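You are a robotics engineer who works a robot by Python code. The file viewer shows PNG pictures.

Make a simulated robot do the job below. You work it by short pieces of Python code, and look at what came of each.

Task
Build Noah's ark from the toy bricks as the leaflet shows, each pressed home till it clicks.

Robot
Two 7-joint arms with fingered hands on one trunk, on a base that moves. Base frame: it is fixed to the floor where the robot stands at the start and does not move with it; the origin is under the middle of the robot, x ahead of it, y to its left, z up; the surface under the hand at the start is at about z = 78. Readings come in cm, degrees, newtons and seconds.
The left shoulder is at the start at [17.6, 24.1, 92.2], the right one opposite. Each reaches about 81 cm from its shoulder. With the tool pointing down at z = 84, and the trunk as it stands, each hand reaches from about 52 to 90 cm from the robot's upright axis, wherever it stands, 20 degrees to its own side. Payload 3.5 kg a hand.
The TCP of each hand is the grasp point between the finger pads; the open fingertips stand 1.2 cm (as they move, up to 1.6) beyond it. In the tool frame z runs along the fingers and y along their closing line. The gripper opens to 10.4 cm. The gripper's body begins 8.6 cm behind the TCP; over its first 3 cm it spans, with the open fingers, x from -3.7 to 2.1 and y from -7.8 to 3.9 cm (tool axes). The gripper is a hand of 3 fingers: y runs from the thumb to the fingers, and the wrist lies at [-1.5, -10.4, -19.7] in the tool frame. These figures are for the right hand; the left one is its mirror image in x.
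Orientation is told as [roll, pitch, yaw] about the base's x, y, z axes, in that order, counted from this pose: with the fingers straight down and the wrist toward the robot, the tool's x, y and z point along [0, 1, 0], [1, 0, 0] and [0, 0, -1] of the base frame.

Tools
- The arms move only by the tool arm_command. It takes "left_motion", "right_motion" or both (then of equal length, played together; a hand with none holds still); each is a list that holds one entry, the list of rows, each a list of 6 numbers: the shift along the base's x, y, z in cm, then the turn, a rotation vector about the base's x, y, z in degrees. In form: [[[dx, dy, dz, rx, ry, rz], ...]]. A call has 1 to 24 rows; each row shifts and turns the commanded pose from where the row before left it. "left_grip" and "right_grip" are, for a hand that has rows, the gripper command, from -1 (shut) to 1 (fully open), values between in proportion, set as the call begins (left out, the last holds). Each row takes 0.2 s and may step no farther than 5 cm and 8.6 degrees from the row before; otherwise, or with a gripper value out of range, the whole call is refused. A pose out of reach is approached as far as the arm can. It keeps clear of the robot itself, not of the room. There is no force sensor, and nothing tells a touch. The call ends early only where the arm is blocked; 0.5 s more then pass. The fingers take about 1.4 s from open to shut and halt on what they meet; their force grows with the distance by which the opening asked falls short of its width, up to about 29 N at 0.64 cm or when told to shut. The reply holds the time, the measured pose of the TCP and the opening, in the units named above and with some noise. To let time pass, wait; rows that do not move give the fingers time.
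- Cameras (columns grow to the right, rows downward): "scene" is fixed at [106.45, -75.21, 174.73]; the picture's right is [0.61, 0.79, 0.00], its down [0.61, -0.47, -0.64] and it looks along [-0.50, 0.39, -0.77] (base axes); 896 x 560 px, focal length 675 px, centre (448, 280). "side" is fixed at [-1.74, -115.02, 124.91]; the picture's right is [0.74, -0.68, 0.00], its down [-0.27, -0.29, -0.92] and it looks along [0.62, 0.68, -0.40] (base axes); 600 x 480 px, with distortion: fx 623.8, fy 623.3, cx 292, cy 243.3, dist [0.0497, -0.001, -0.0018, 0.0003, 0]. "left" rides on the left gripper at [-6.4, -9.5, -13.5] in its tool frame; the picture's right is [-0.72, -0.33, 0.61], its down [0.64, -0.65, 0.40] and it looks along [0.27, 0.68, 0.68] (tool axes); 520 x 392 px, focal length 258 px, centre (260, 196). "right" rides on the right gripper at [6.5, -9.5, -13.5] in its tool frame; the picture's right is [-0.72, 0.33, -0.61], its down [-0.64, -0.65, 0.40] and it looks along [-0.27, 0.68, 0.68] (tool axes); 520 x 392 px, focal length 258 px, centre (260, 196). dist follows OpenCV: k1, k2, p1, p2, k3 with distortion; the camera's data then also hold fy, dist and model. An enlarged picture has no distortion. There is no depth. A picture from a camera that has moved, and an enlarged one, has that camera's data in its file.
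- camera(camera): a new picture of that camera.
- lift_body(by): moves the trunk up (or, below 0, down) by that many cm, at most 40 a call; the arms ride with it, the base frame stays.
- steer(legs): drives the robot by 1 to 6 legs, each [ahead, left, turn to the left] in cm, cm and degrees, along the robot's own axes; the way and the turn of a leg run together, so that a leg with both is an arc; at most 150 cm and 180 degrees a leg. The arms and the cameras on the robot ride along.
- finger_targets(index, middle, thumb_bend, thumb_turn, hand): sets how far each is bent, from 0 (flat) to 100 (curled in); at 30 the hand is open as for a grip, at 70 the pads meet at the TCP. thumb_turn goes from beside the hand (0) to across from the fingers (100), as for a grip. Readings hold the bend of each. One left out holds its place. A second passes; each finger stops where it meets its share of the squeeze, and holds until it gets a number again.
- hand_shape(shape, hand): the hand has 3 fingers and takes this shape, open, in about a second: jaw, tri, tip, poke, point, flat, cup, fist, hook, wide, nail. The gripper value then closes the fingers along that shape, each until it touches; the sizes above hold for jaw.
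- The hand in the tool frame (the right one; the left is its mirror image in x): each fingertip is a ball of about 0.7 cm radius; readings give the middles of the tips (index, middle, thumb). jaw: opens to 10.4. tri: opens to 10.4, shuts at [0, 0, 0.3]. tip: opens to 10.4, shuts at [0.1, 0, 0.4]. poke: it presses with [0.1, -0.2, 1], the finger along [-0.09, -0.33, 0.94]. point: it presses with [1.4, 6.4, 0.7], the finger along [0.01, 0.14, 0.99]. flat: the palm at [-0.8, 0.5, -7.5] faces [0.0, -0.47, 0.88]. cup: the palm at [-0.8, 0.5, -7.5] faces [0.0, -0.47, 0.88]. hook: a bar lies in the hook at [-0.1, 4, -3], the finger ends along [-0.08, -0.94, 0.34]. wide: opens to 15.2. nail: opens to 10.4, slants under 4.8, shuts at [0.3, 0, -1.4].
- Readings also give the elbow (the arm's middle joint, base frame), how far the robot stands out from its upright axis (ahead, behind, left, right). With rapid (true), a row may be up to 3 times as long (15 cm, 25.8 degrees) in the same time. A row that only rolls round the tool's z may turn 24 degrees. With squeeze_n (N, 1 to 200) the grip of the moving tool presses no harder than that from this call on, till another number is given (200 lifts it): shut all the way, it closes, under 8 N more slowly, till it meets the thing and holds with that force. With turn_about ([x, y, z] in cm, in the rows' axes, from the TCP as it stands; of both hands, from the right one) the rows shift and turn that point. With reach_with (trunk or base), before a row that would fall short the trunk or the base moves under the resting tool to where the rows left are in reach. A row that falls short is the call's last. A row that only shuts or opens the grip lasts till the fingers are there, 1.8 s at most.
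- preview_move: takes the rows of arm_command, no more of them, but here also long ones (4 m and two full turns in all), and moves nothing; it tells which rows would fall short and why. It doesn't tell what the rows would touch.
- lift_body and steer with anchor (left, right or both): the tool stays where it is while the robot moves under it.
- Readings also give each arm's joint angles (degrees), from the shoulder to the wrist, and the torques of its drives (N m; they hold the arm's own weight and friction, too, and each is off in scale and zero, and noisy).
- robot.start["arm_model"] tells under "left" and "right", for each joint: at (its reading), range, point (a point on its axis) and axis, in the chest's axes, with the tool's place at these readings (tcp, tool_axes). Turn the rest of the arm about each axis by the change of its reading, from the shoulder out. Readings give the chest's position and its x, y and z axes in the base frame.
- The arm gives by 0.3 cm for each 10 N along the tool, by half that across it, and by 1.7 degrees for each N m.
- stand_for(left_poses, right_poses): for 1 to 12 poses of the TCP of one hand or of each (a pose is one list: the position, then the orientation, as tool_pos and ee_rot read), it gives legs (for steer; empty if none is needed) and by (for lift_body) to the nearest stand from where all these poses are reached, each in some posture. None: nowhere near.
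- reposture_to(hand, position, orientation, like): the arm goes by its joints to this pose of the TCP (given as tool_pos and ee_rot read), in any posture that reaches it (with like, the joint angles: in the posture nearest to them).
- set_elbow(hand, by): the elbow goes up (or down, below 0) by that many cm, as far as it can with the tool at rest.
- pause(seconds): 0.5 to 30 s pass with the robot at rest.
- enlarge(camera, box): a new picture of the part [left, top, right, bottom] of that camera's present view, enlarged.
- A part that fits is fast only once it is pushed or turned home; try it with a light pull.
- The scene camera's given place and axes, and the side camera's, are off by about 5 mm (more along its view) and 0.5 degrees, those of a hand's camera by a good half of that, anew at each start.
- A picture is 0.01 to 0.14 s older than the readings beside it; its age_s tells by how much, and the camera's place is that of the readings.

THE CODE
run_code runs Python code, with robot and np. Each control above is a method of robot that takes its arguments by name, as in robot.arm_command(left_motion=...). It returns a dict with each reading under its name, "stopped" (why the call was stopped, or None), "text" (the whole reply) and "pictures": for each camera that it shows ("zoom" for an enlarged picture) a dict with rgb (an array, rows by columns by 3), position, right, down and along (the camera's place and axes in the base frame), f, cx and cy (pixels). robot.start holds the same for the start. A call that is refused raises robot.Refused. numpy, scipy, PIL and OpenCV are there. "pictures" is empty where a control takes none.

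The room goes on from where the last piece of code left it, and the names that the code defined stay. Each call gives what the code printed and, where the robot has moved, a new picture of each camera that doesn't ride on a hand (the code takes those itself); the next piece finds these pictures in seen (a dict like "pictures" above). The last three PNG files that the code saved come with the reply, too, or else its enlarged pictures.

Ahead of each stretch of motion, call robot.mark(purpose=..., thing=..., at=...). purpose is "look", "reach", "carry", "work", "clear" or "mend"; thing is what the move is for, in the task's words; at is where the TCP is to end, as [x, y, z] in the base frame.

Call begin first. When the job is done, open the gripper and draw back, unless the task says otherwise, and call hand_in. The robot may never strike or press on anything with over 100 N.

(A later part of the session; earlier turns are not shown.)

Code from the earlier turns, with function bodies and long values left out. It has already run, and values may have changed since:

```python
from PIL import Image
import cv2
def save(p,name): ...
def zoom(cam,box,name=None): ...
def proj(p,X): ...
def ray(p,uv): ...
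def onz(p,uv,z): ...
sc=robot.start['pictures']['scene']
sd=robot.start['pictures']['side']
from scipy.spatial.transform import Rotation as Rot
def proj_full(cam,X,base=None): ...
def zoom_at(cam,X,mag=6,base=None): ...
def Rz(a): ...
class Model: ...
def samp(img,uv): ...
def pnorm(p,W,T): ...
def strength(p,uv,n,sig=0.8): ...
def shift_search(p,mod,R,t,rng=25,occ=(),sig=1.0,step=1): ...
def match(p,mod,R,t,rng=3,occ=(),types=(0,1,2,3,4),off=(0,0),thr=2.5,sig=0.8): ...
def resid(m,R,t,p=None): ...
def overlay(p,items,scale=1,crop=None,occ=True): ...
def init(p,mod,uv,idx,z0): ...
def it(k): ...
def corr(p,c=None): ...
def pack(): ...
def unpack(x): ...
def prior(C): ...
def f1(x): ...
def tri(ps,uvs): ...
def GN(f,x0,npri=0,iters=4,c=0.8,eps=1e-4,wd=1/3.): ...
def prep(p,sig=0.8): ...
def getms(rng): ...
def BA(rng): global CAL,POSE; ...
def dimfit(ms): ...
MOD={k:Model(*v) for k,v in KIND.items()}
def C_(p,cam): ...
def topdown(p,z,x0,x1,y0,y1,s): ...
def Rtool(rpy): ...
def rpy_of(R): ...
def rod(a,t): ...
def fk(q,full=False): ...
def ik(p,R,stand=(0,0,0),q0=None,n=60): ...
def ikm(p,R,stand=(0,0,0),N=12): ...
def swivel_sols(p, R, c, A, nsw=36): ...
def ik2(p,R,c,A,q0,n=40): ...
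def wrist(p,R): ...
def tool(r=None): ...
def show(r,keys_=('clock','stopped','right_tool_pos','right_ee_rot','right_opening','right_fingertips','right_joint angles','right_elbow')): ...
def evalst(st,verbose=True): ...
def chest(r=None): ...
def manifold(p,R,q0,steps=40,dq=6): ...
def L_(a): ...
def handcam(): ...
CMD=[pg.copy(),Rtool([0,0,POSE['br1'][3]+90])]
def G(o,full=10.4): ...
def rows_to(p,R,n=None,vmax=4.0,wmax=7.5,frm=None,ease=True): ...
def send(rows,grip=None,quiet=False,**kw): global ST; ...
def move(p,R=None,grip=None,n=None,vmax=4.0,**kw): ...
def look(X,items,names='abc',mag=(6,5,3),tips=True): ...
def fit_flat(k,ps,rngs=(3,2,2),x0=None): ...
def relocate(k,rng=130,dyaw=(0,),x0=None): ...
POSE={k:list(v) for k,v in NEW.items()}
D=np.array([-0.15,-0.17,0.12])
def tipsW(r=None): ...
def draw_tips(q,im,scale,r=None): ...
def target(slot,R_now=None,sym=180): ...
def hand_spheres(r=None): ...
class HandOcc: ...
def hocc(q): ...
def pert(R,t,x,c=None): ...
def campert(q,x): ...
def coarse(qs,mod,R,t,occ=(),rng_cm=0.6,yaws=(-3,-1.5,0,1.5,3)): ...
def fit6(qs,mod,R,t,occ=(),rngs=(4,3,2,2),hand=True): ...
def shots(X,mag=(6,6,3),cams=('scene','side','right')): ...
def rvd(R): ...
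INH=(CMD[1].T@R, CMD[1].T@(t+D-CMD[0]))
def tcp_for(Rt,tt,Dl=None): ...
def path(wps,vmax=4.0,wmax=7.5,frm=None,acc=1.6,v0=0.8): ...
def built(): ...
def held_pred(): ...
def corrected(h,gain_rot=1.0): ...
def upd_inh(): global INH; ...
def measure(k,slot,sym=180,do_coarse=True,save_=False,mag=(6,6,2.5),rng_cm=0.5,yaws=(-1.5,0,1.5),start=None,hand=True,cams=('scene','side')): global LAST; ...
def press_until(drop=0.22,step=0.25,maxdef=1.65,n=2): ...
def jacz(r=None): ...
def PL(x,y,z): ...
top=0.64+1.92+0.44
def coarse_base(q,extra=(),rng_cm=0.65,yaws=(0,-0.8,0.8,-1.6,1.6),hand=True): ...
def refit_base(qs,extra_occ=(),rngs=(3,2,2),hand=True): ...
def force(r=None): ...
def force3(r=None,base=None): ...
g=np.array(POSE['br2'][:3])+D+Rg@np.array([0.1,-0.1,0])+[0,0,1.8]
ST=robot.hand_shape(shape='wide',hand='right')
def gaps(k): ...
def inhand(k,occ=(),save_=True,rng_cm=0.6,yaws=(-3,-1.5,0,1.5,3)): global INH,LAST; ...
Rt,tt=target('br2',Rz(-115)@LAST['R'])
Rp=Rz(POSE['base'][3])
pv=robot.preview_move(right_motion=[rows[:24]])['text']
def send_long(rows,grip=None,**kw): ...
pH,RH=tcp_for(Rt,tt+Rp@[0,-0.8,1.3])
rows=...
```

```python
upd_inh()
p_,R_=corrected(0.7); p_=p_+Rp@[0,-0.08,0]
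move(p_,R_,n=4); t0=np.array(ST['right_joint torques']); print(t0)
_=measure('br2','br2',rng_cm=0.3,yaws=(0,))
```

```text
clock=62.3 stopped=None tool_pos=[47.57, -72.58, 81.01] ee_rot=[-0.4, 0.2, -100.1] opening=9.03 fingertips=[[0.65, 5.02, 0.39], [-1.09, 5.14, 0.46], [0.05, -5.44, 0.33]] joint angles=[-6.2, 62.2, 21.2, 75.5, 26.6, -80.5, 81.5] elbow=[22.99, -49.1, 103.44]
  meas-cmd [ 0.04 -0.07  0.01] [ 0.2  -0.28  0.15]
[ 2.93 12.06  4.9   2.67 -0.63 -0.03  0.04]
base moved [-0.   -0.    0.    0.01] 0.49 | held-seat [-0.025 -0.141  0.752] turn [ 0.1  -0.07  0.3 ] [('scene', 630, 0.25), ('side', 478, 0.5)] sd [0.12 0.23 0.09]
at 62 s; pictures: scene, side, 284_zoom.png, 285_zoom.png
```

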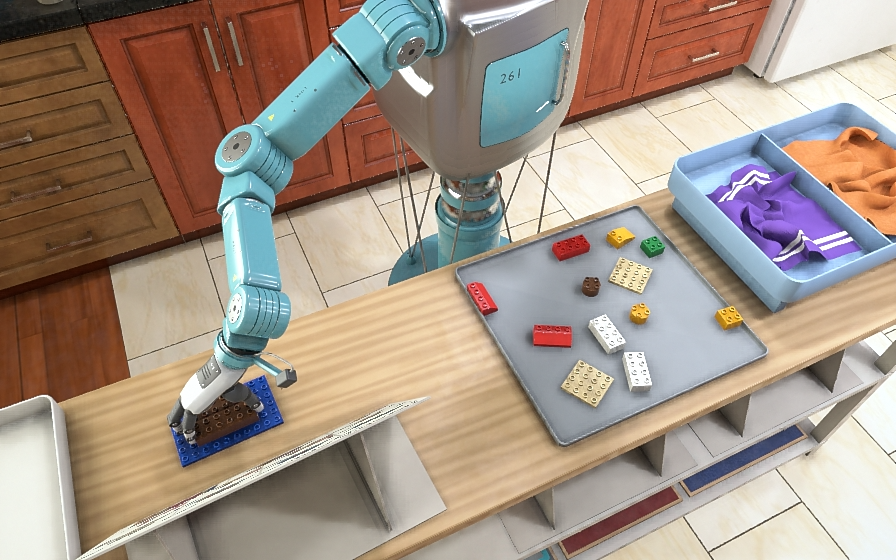

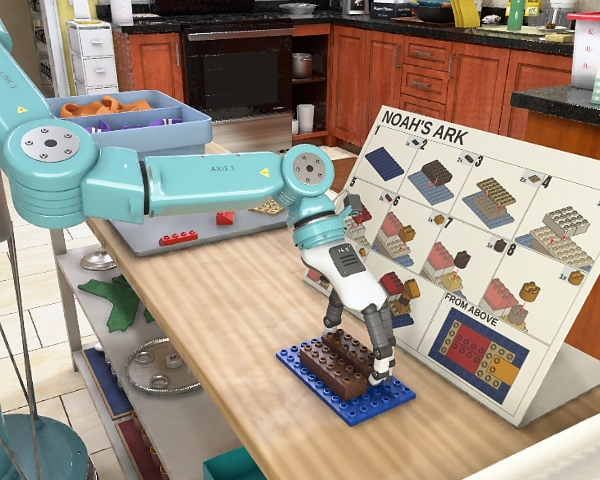

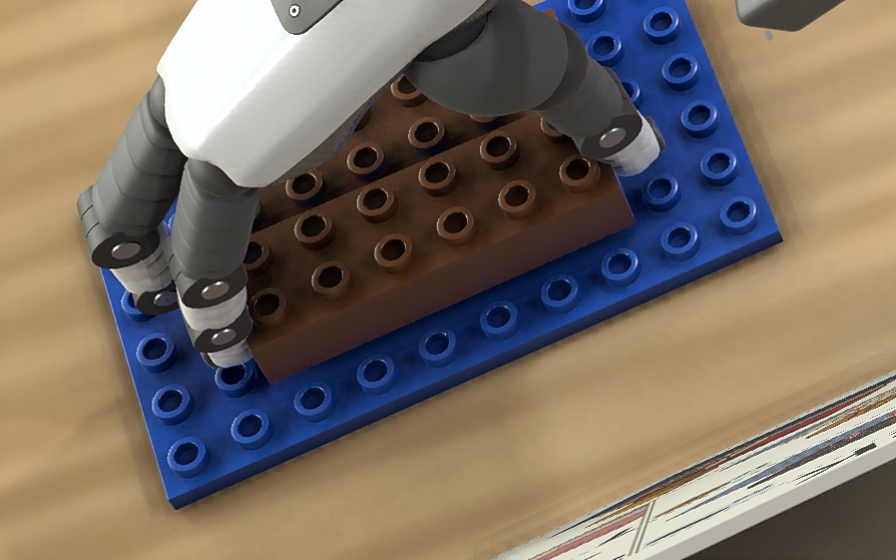

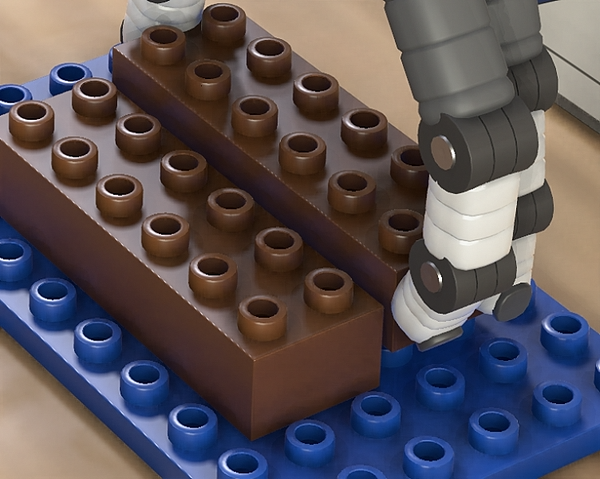

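```python
from scipy.optimize import nnls
def J6(q):
    c,A=chest(); pp,Rt_,ax,pt=fk(np.array(q,float),True); return np.vstack([A@np.cross(ax,pp-pt).T/100,A@ax.T])
DATA=[([-20.1,60.8,47.1,51.7,91.3,-59.5,-54.6],[-5.5,-1.9,31.9],[0.53,-0.29+.1,2.09,-1.08,-0.92+.15,0.1]),
      ([-21.5,59.9,48.8,52.9,91.4,-59.4,-55.0],[4.7,-6.3,28.3],[1.01,-0.4+.1,2.11,-1.31,-1.59+.15,0.1]),
      ([-29.4,55.0,52.1,68.3,87.8,-56.7,-44.4],[3.4,1.4,27.9],[0.72,0.01+.1,1.81,-1.17,-1.41+.15,0.2])]
def fitC():
    A=[];b=[]
    for q,F_,d in DATA:
        J=J6(q); tau=J[:3].T@np.array(F_); M=J*tau; M=M*np.array([100,100,100,57.3,57.3,57.3])[:,None]; w=np.array([1,1,1,.5,.5,.5])
        A.append(M*w[:,None]); b.append(np.array(d)*w)
    A=np.vstack(A); b=np.concatenate(b); c0=np.array([1,1,1,1,1.5,1.5,1.5])*0.0018
    lam=0.1/c0*0.7
    c,_=nnls(np.vstack([A,np.diag(lam)]),np.r_[b,lam*c0]); print(np.round(1/np.maximum(c,1e-6)),np.round(A@c-b,2)); return c
CJ=fitC()
def give(F_):
    J=J6(ST['right_joint angles']); d=J@(CJ*(J[:3].T@np.array(F_,float))); return d[:3]*100,np.degrees(d[3:])
print(give([0,0,28]))
def press_pose(p,R,Fz,rot=True):
    dp,dr=give([0,0,Fz]); return p-dp,(Rot.from_rotvec(np.radians(-dr)).as_matrix()@R if rot else R)
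p_,R_=corrected(0.0,0.8); SEAT=(p_.copy(),R_.copy())
robot.mark(purpose='work',thing='second brown 2x6 brick',at=L_(p_))
w=p_+[0,0,0.55]; e=press_pose(p_+[0,0,0.36],R_,4)
send(rows_to(w,R_,n=2)+rows_to(*e,n=2,frm=[w,R_])); print(force3())
_=measure('br2','br2',rng_cm=0.3,yaws=(0,))
```

```text
[1.00e+06 7.48e+02 4.58e+02 5.27e+02 3.93e+02 1.00e+06 1.86e+02] [ 0.37 -0.41 -0.51 -0.04 -0.29  0.1   0.12 -0.3  -0.3   0.01 -0.08  0.2
  0.3  -0.48 -0.29  0.11 -0.12  0.14]
(array([ 0.56890854, -0.75967344,  1.50347353]), array([-1.5580861 , -0.90549047,  0.18192045]))
clock=63.6 stopped=None tool_pos=[47.31, -72.54, 80.63] ee_rot=[-0.6, 0.2, -100.5] opening=9.03 fingertips=[[0.55, 5.07, 0.42], [-1.09, 5.14, 0.46], [0.12, -5.4, 0.37]] joint angles=[-6.2, 61.8, 21.0, 75.4, 26.2, -80.6, 81.9] elbow=[23.05, -49.01, 103.15]
  meas-cmd [-0.   -0.19  0.23] [ 0.08 -0.15  0.02]
(array([ 1.1, -1.1,  2.9]), array([ 0.16,  0.88, -0.21, -0.54,  0.28,  0.02,  0.  ]))
base moved [-0.05  0.09  0.   -0.24] 0.49 | held-seat [0.002 0.014 0.354] turn [-0.03  0.05  0.  ] [('scene', 629, 0.25), ('side', 445, 0.5)] sd [0.12 0.24 0.09]
at 64 s; pictures: scene, side, 288_zoom.png, 289_zoom.png
```

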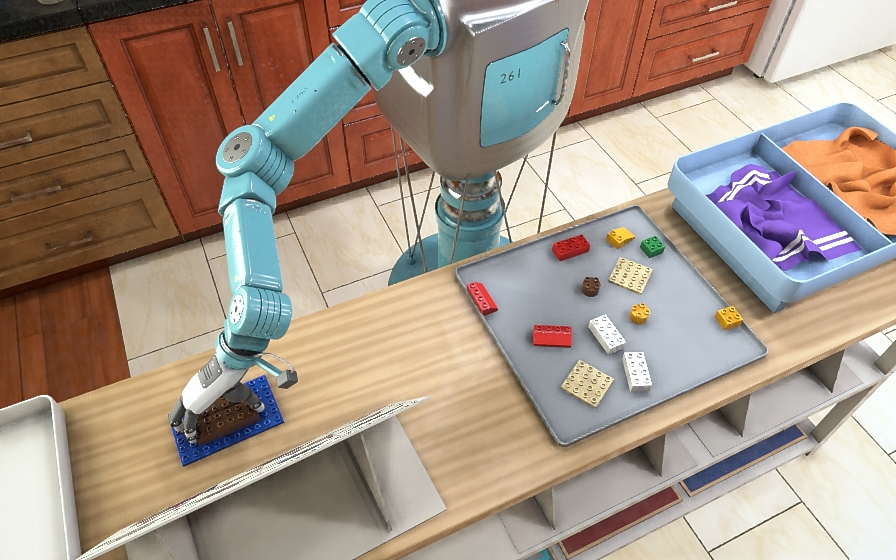

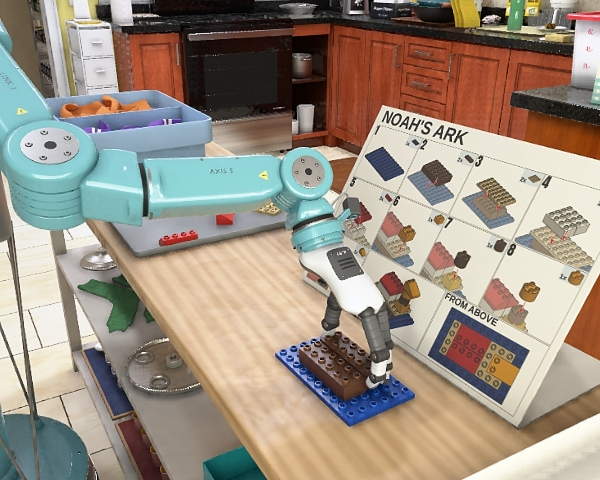

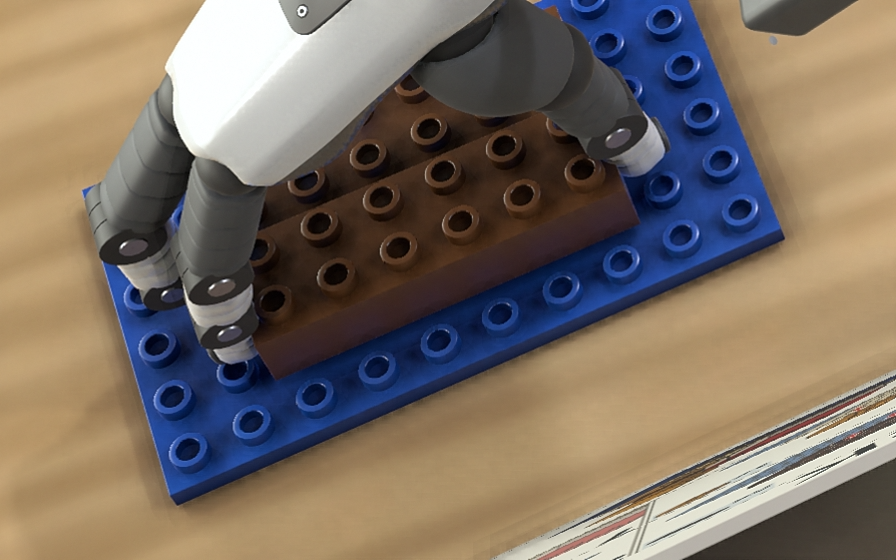

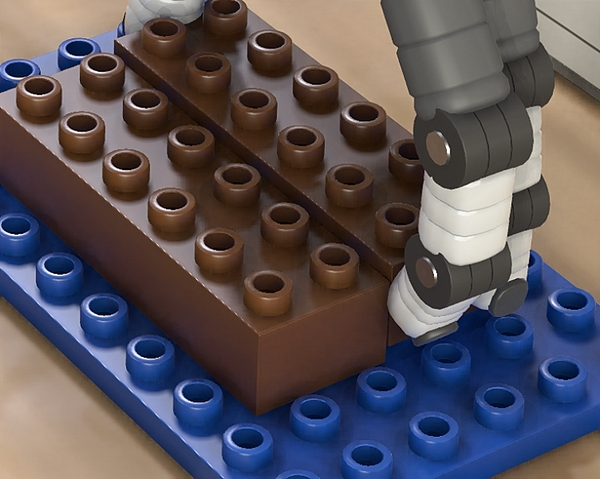

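```python
KL=np.array([-0.38,0.27,-1.0])
c0=CMD[0].copy(); Rc0=CMD[1].copy()
move(c0+1.0*KL,Rot.from_rotvec(np.radians([0.6,0.5,0])).as_matrix()@Rc0,n=3); F_=force3()[0]; print(F_)
_=measure('br2','br2',rng_cm=0.3,yaws=(0,))
```

```text
clock=64.5 stopped=None tool_pos=[47.24, -72.41, 80.5] ee_rot=[-0.3, -0.2, -100.3] opening=9.1 fingertips=[[0.55, 5.07, 0.42], [-1.09, 5.14, 0.46], [0.12, -5.4, 0.37]] joint angles=[-6.5, 61.5, 21.0, 75.6, 25.7, -80.2, 82.1] elbow=[23.12, -48.91, 102.97]
  meas-cmd [ 0.31 -0.33  1.1 ] [-0.97 -0.87  0.22]
[ 2.3 -2.8 15.5]
base moved [-0.    0.    0.    0.01] 0.5 | held-seat [0.004 0.012 0.329] turn [-0.39  0.1   0.01] [('scene', 625, 0.25), ('side', 435, 0.5)] sd [0.12 0.24 0.09]
at 65 s; pictures: scene, side, 292_zoom.png, 293_zoom.png
```

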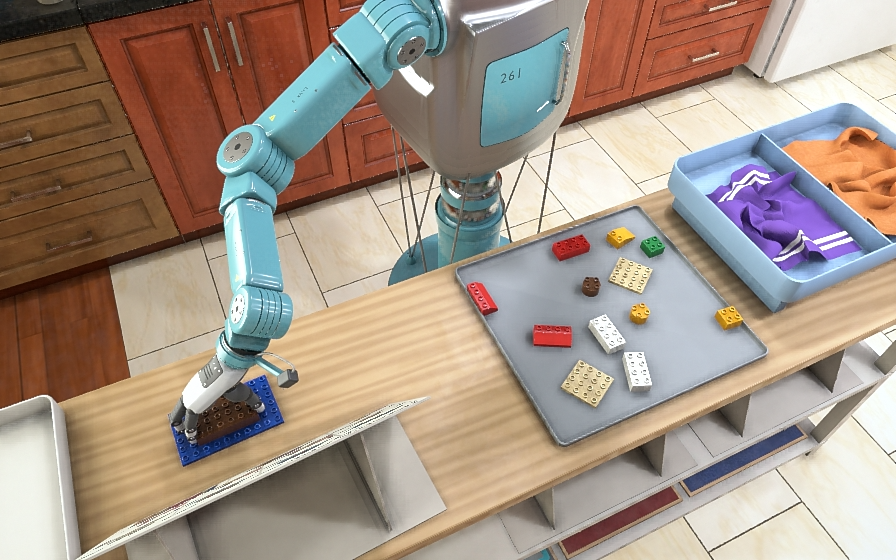

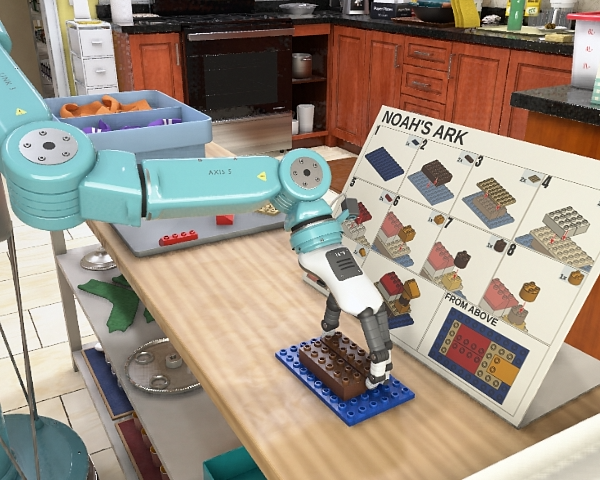

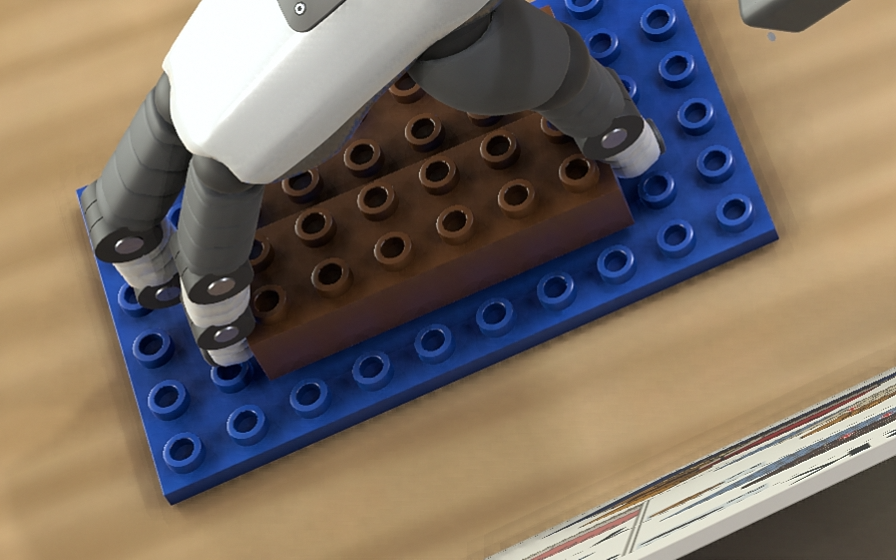

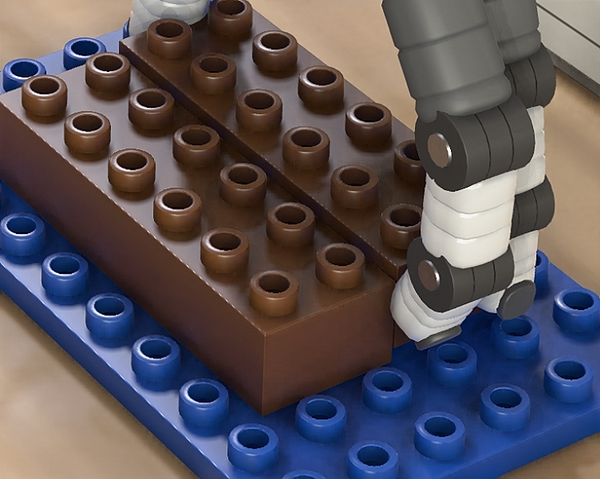

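```python
move(CMD[0]+[-0.15,0.06,-1.45],Rot.from_rotvec(np.radians([0.7,0.6,0])).as_matrix()@CMD[1],n=4); F_=force3()[0]; print(F_)
_=measure('br2','br2',rng_cm=0.5,yaws=(0,))
```

```text
clock=65.6 stopped=None tool_pos=[47.39, -72.36, 80.2] ee_rot=[-0.8, -0.4, -100.5] opening=9.03 fingertips=[[0.55, 5.07, 0.42], [-1.12, 5.18, 0.41], [0.12, -5.4, 0.37]] joint angles=[-4.4, 61.3, 19.1, 73.8, 25.3, -79.8, 81.8] elbow=[23.65, -48.68, 102.87]
  meas-cmd [ 0.61 -0.34  2.25] [-1.78 -0.94  0.03]
[ 1.   0.5 32.2]
base moved [-0.   -0.    0.    0.01] 0.5 | held-seat [0.005 0.015 0.289] turn [ 0.34 -0.06  0.01] [('scene', 612, 0.26), ('side', 414, 0.5)] sd [0.13 0.25 0.1 ]
at 66 s; pictures: scene, side, 296_zoom.png, 297_zoom.png
```

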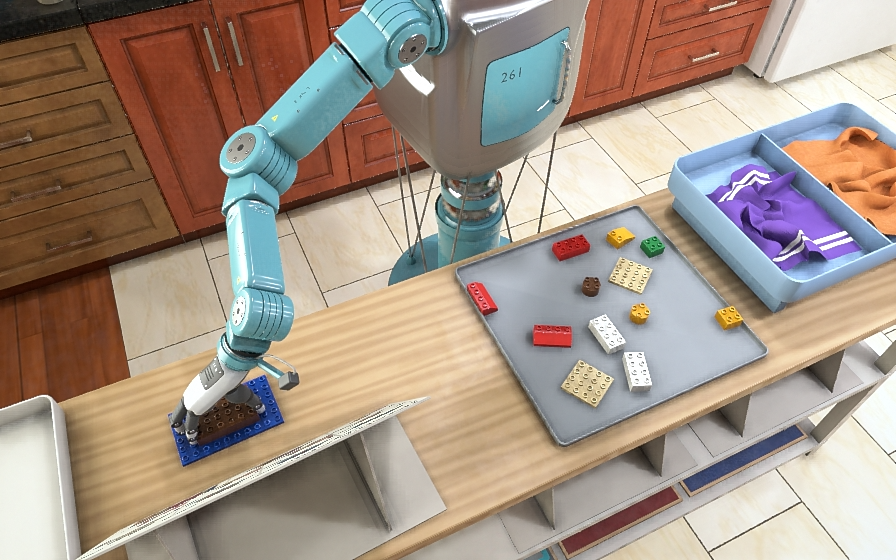

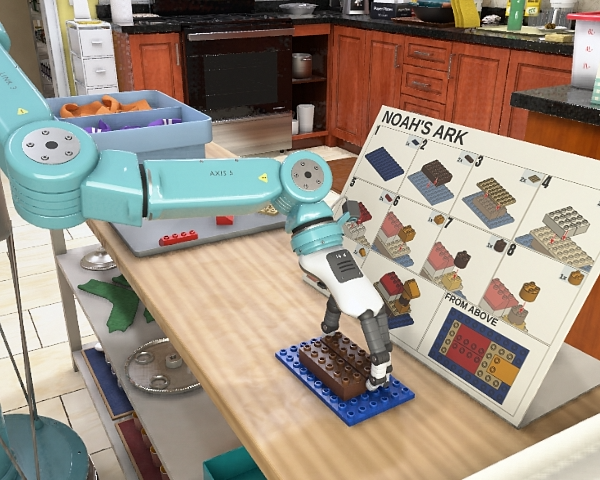

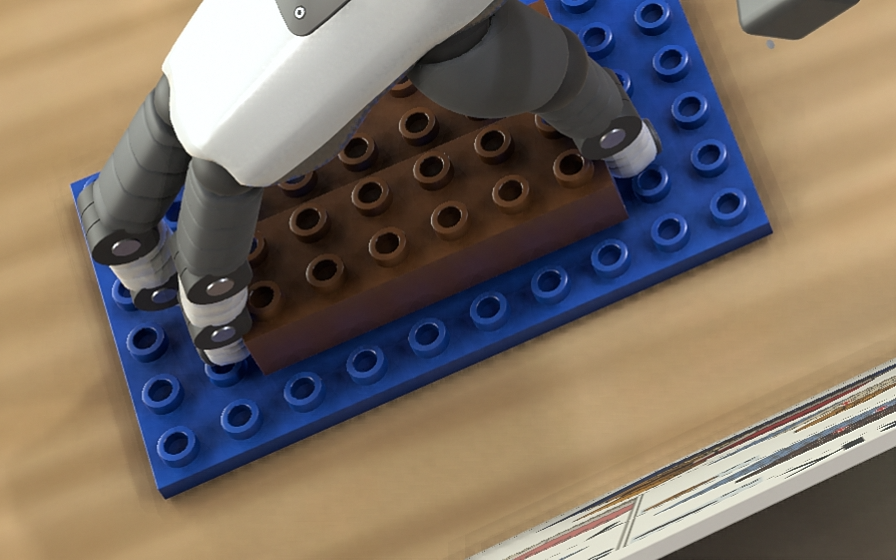

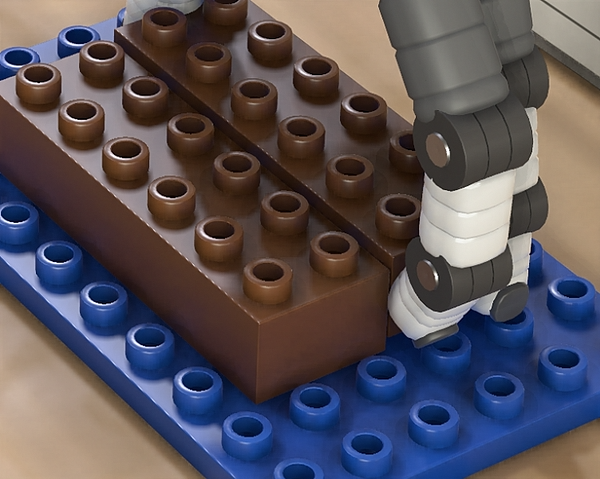

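```python
DATA.append((ST['right_joint angles'],list(F_),[0.61,-0.34+.1,2.25,-1.78,-0.94+.15,0.03]))
def unload_rows(dz=0.25,n=3,R=None):
    pm,Rm=tool(); tgt=pm+[0,0.08,dz]; R=Rm if R is None else R
    return rows_to(tgt,R,n=n,ease=False),tgt,R
r_,pu,Ru=unload_rows(0.3,R=SEAT[1]); send(r_)
send([[0]*6],grip=G(11.0,15.2))
RL=Rtool([0,0,POSE['base'][3]-180])
pa=PL(-3.2,-1.6-0.2,top+0.3+1.9)+D
robot.mark(purpose='work',thing='second brown 2x6 brick',at=L_(pa-[0,0,1.2]))
send(rows_to(np.r_[CMD[0][:2],pa[2]],RL,n=3))
send(rows_to(pa,RL,n=9),grip=-1); print(ST['right_bend'])
```

```text
clock=66.7 stopped=None tool_pos=[47.47, -72.54, 80.65] ee_rot=[-0.4, -0.3, -100.5] opening=9.14 fingertips=[[0.65, 5.17, 0.41], [-1.12, 5.18, 0.41], [0.12, -5.4, 0.37]] joint angles=[-5.9, 61.4, 21.0, 75.7, 25.3, -80.9, 82.0] elbow=[23.29, -49.24, 103.26]
  meas-cmd [ 0.08 -0.26  0.15] [-0.23 -0.12 -0.  ]
clock=67.9 stopped=None tool_pos=[47.47, -72.54, 80.66] ee_rot=[-0.5, -0.2, -100.5] opening=10.73 fingertips=[[0.7, 5.81, 0.3], [-1.11, 6.26, 0.25], [0.14, -6.19, -0.03]] joint angles=[-5.8, 61.5, 20.9, 75.6, 25.4, -80.9, 81.9] elbow=[23.29, -49.24, 103.26]
  meas-cmd [ 0.08 -0.26  0.16] [-0.11 -0.04 -0.  ]
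clock=69.2 stopped=None tool_pos=[47.36, -72.42, 83.15] ee_rot=[0.2, 0.0, -100.5] opening=10.87 fingertips=[[0.55, 5.88, 0.17], [-1.11, 6.26, 0.25], [0.2, -6.21, 0.06]] joint angles=[-8.4, 62.4, 25.9, 79.0, 26.7, -84.0, 80.9] elbow=[22.71, -49.55, 103.69]
  meas-cmd [-0.03 -0.14  0.05] [-0.04 -0.2  -0.18]
clock=71.4 stopped=None tool_pos=[47.0, -75.73, 83.16] ee_rot=[0.2, 0.0, -100.5] opening=6.77 fingertips=[[0.56, 5.51, 0.38], [-1.06, 3.25, 0.33], [-0.07, -3.59, 0.26]] joint angles=[-5.2, 65.1, 23.3, 69.4, 29.1, -78.0, 76.8] elbow=[24.12, -49.97, 104.9]
  meas-cmd [ 0.17 -0.07  0.06] [-0.04 -0.2  -0.18]
[32.0, 51.0, 46.0, 100.0]
at 71 s; pictures: scene, side
```

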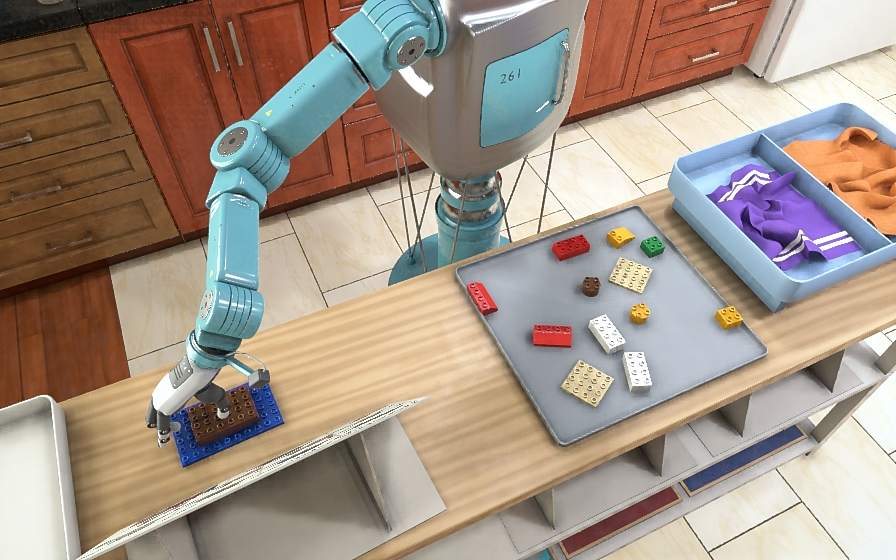

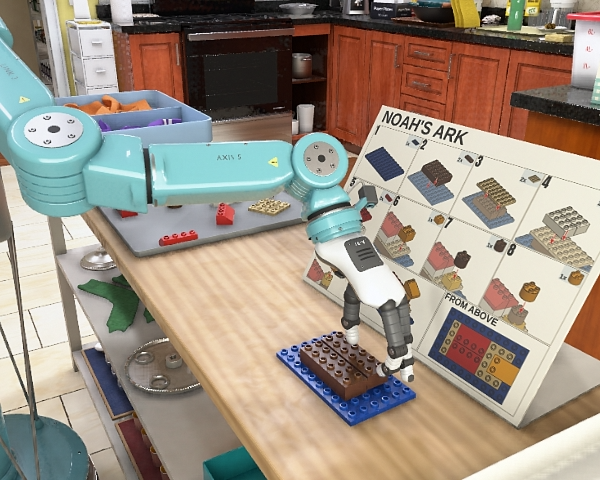

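```python
_=measure('br2','br2',start=(LAST['R'],LAST['t']),rng_cm=0.6,yaws=(-1,0,1),cams=('scene','side','right'))
```

```text
base moved [ 0.14 -0.05  0.    0.07] 0.48 | held-seat [0.    0.024 0.296] turn [ 0.57 -0.03 -0.01] [('scene', 641, 0.49), ('side', 464, 0.53)] sd [0.11 0.27 0.08]
at 74 s; pictures: 304_zoom.png, 305_zoom.png, 307_zoom.png
```

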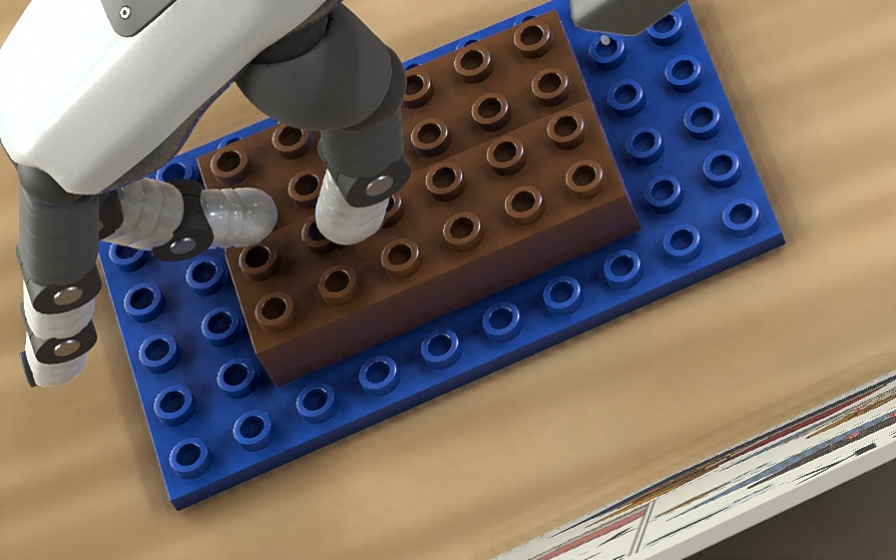

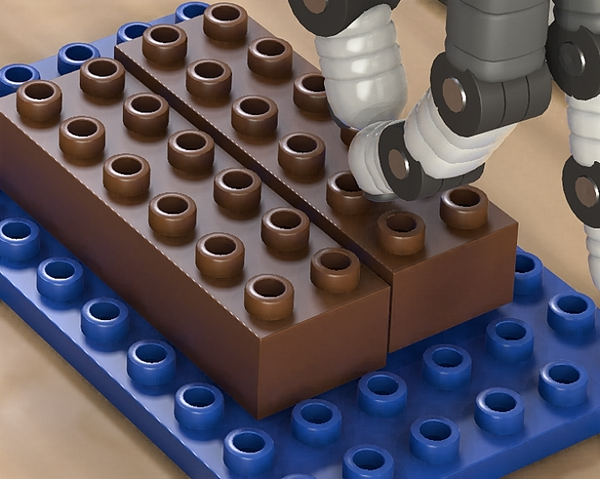

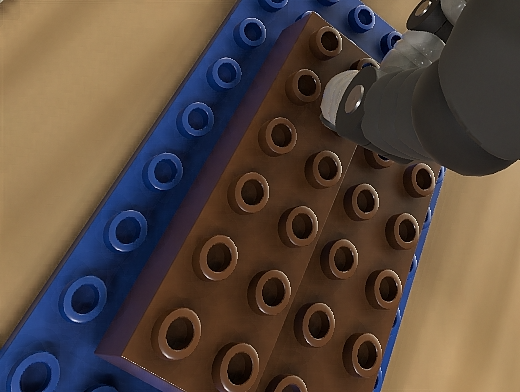

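```python
ST=robot.pause(seconds=0.5); show(ST); print(ST['right_bend'],ST['right_shape'])
```

```text
clock=76.3 stopped=None tool_pos=[47.0, -75.72, 83.14] ee_rot=[0.2, 0.0, -100.5] opening=0.77 fingertips=[[0.59, 3.31, 0.43], [-1.12, 0.34, 0.35], [0.08, -0.41, 0.31]] joint angles=[-5.2, 65.1, 23.2, 69.4, 29.1, -78.0, 76.9] elbow=[24.12, -49.97, 104.9]
[50.0, 71.0, 71.0, 100.0] wide
at 76 s; pictures: scene, side
```

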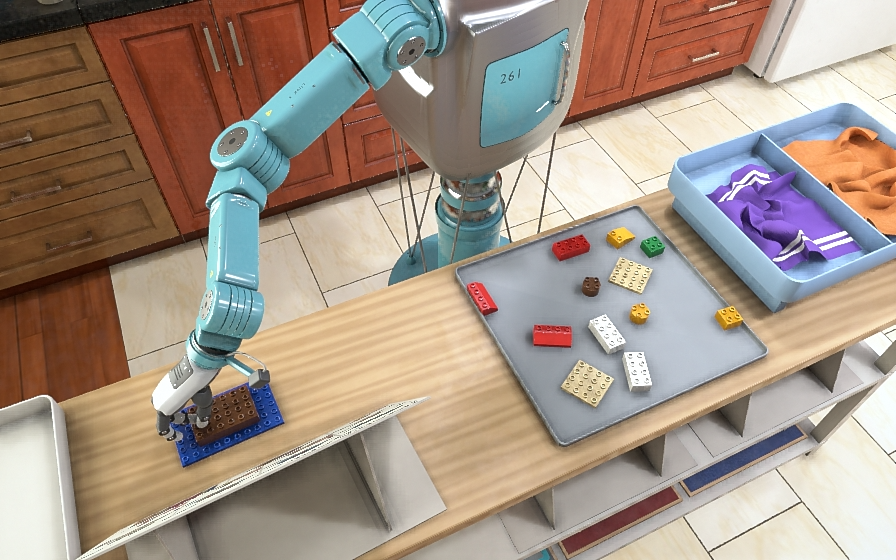

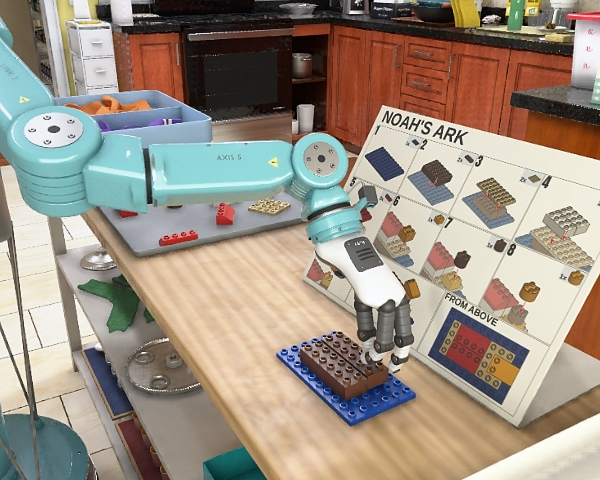

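```python
RL=Rtool([0,0,POSE['base'][3]-180])
pa=PL(-3.2,-1.6-0.2,top+0.3+1.6)+D-np.array([0.1,-0.1,0])
move(pa,RL,n=5); print(ST['right_bend'],ST['right_joint torques'])
```

```text
clock=78.2 stopped=None tool_pos=[46.93, -75.63, 82.9] ee_rot=[0.2, 0.0, -100.5] opening=0.0 fingertips=[[0.58, 0.56, 0.37], [-1.16, 0.27, 0.27], [-0.07, -0.28, 0.33]] joint angles=[-4.8, 64.9, 22.6, 69.2, 28.8, -77.7, 77.1] elbow=[23.85, -49.69, 104.54]
  meas-cmd [ 0.06 -0.02  0.1 ] [-0.04 -0.2  -0.24]
[70.0, 71.0, 70.0, 100.0] [2.54, 13.14, 5.22, 2.21, -0.55, 0.12, 0.04]
at 78 s; pictures: scene, side
```

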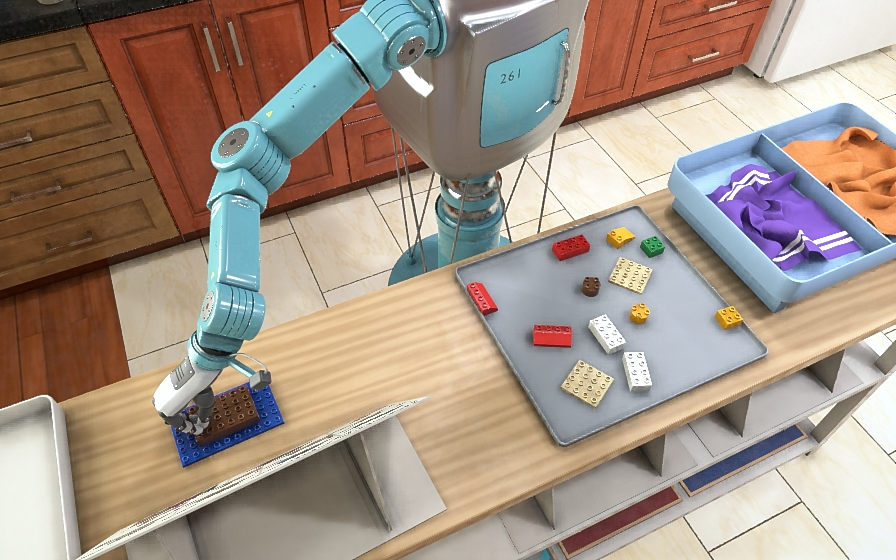

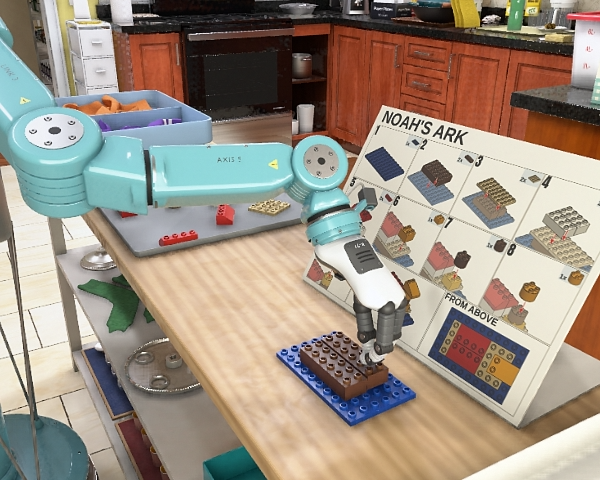

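```python
KL=np.array([-0.27,0.12,-1.0]); RKL=np.array([0.75,0.4,0]); RKX=np.array([0.6,0.7,0]); KX=np.array([-0.33,0.05,-1.0])
OFFC=np.array([0.06,-0.08,0.03])   # usual measured-minus-commanded at the plate
def toppress_rows(X,Y,ztop,Rr,K,RK,d=2.0,frm=None,proud=0.3):
    pc=PL(X,Y,ztop+0.85)+D-OFFC
    a=pc+[0,0,proud+0.15]
    e=pc+d*K; Re=Rot.from_rotvec(np.radians(RK*d)).as_matrix()@Rr
    return rows_to(a,Rr,n=2,frm=frm)+rows_to(e,Re,n=5,frm=[a,Rr],ease=False),pc
t0=np.array(ST['right_joint torques'])
rows,pc=toppress_rows(-3.2,-1.8,top,RL,KL,RKL,2.0)
send(rows); print(force3(),ST['right_bend'])
_=measure('br2','br2',start=(LAST['R'],LAST['t']),rng_cm=0.6,yaws=(-1,0,1))
```

```text
clock=80.0 stopped=None tool_pos=[46.76, -75.85, 81.4] ee_rot=[-0.2, 0.2, -100.0] opening=0.0 fingertips=[[0.52, -0.51, -0.21], [-1.14, -0.59, -0.13], [-0.37, 1.7, -0.7]] joint angles=[-1.8, 64.1, 19.5, 65.7, 28.3, -75.1, 75.8] elbow=[24.62, -49.3, 104.15]
  meas-cmd [ 0.39 -0.46  1.68] [-1.27 -0.64  0.26]
(array([ 0.6, -8.1, 23.2]), array([-0.13,  0.53, -1.15,  0.09,  0.  , -0.01,  0.13])) [74.0, 75.0, 71.0, 100.0]
base moved [0.21 0.28 0.   0.1 ] 0.49 | held-seat [-0.012  0.013  0.25 ] turn [-0.4  -2.1   0.22] [('scene', 627, 0.4), ('side', 352, 0.71)] sd [0.15 0.28 0.12]
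at 80 s; pictures: scene, side, 313_zoom.png, 314_zoom.png
```

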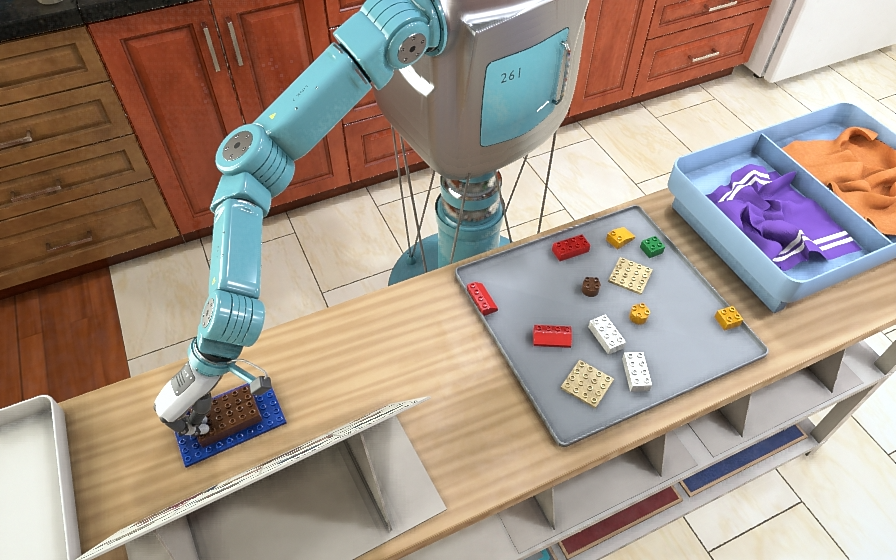

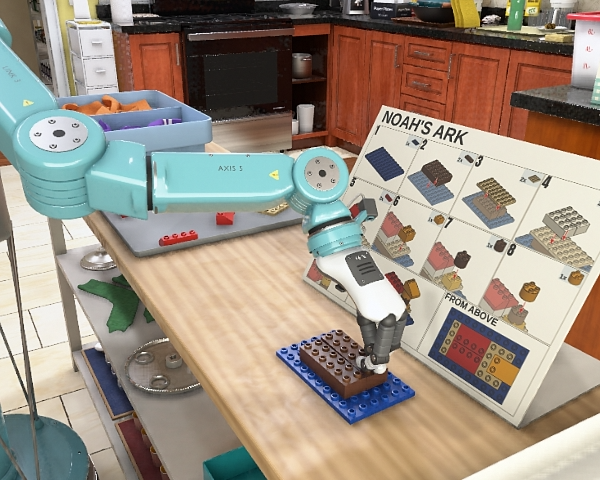

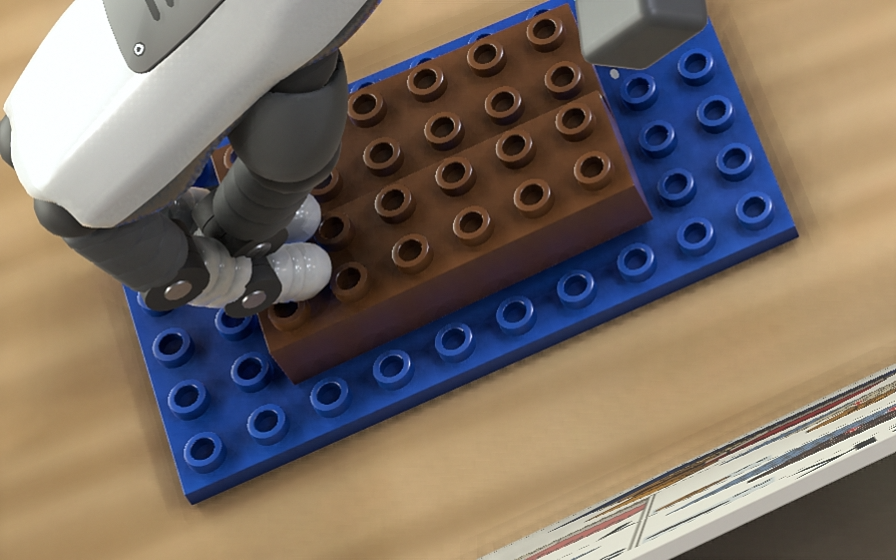

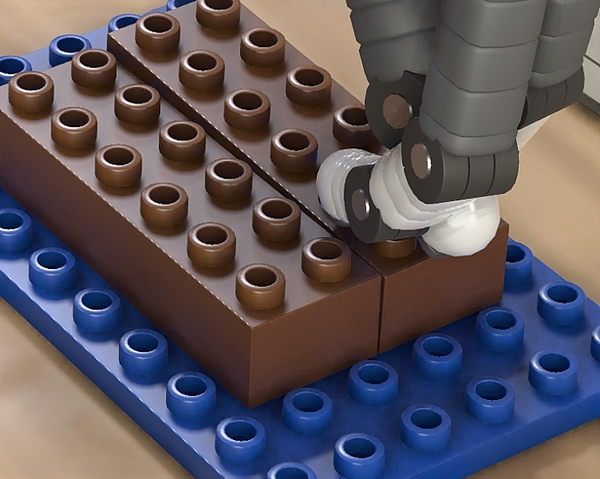

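```python
r_,pu,Ru=unload_rows(0.3,R=RL)
RX=Rtool([0,0,POSE['base'][3]-90])
ph=PL(0,-1.6+1.2,top+2.6)+D
robot.mark(purpose='work',thing='second brown 2x6 brick',at=L_(ph-[0,0,3.5]))
send(r_+path([(pu+[0,0,2.2],RL),(ph,RX)],frm=[pu,Ru],vmax=2.5,wmax=8.3,acc=0.9,v0=0.6))
ST=robot.hand_shape(shape='fist',hand='right'); show(ST); print(ST['right_bend'])
```

```text
clock=83.7 stopped=None tool_pos=[46.42, -72.12, 83.45] ee_rot=[-0.2, -0.4, -10.1] opening=0.0 fingertips=[[0.53, -0.51, -0.09], [-1.05, -0.68, -0.28], [-0.34, 1.71, -0.68]] joint angles=[-23.1, 60.7, 49.0, 61.1, 87.6, -60.4, -44.9] elbow=[19.2, -49.26, 104.92]
  meas-cmd [ 0.05 -0.09 -0.05] [-0.27 -0.36  0.05]
clock=85.3 stopped=None tool_pos=[46.38, -72.12, 83.44] ee_rot=[-0.3, -0.4, -10.2] opening=0.0 fingertips=[[0.55, -0.61, -5.55], [-1.07, -0.71, -5.51], [2.21, 2.23, -2.03]] joint angles=[-23.1, 60.7, 49.0, 61.2, 87.5, -60.4, -44.7] elbow=[19.2, -49.26, 104.92]
[99.0, 98.0, 89.0, 61.0]
at 85 s; pictures: scene, side
```

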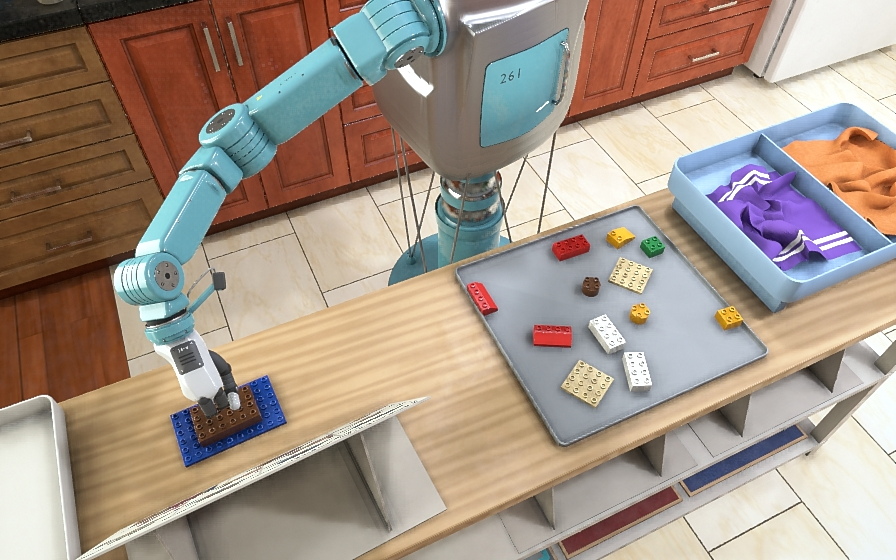

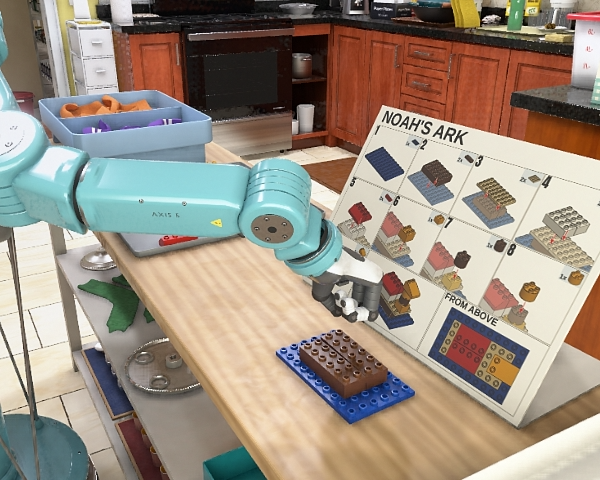

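```python
_=measure('br2','br2',start=(LAST['R'],LAST['t']),rng_cm=0.7,yaws=(-1,0,1))
hb=handcam()
qf=[corr(zoom_at('scene',tool()[0]+[0,0,2],6,sc)),corr(zoom_at('side',tool()[0]+[0,0,2],4.5,sd)),corr(zoom_at('right',tool()[0]+[0,0,2],2,hb))]
for q,n in zip(qf,'abc'): Image.fromarray(draw_tips(q,cv2.resize(q['rgb'],None,fx=2,fy=2),2)).save(n+'.png')
```

```text
base moved [0.   0.04 0.   0.02] 0.48 | held-seat [0.01  0.011 0.249] turn [-0.43 -2.7  -0.05] [('scene', 701, 0.26), ('side', 603, 0.5)] sd [0.09 0.22 0.07]
at 85 s; pictures: a.png, b.png, c.png
```

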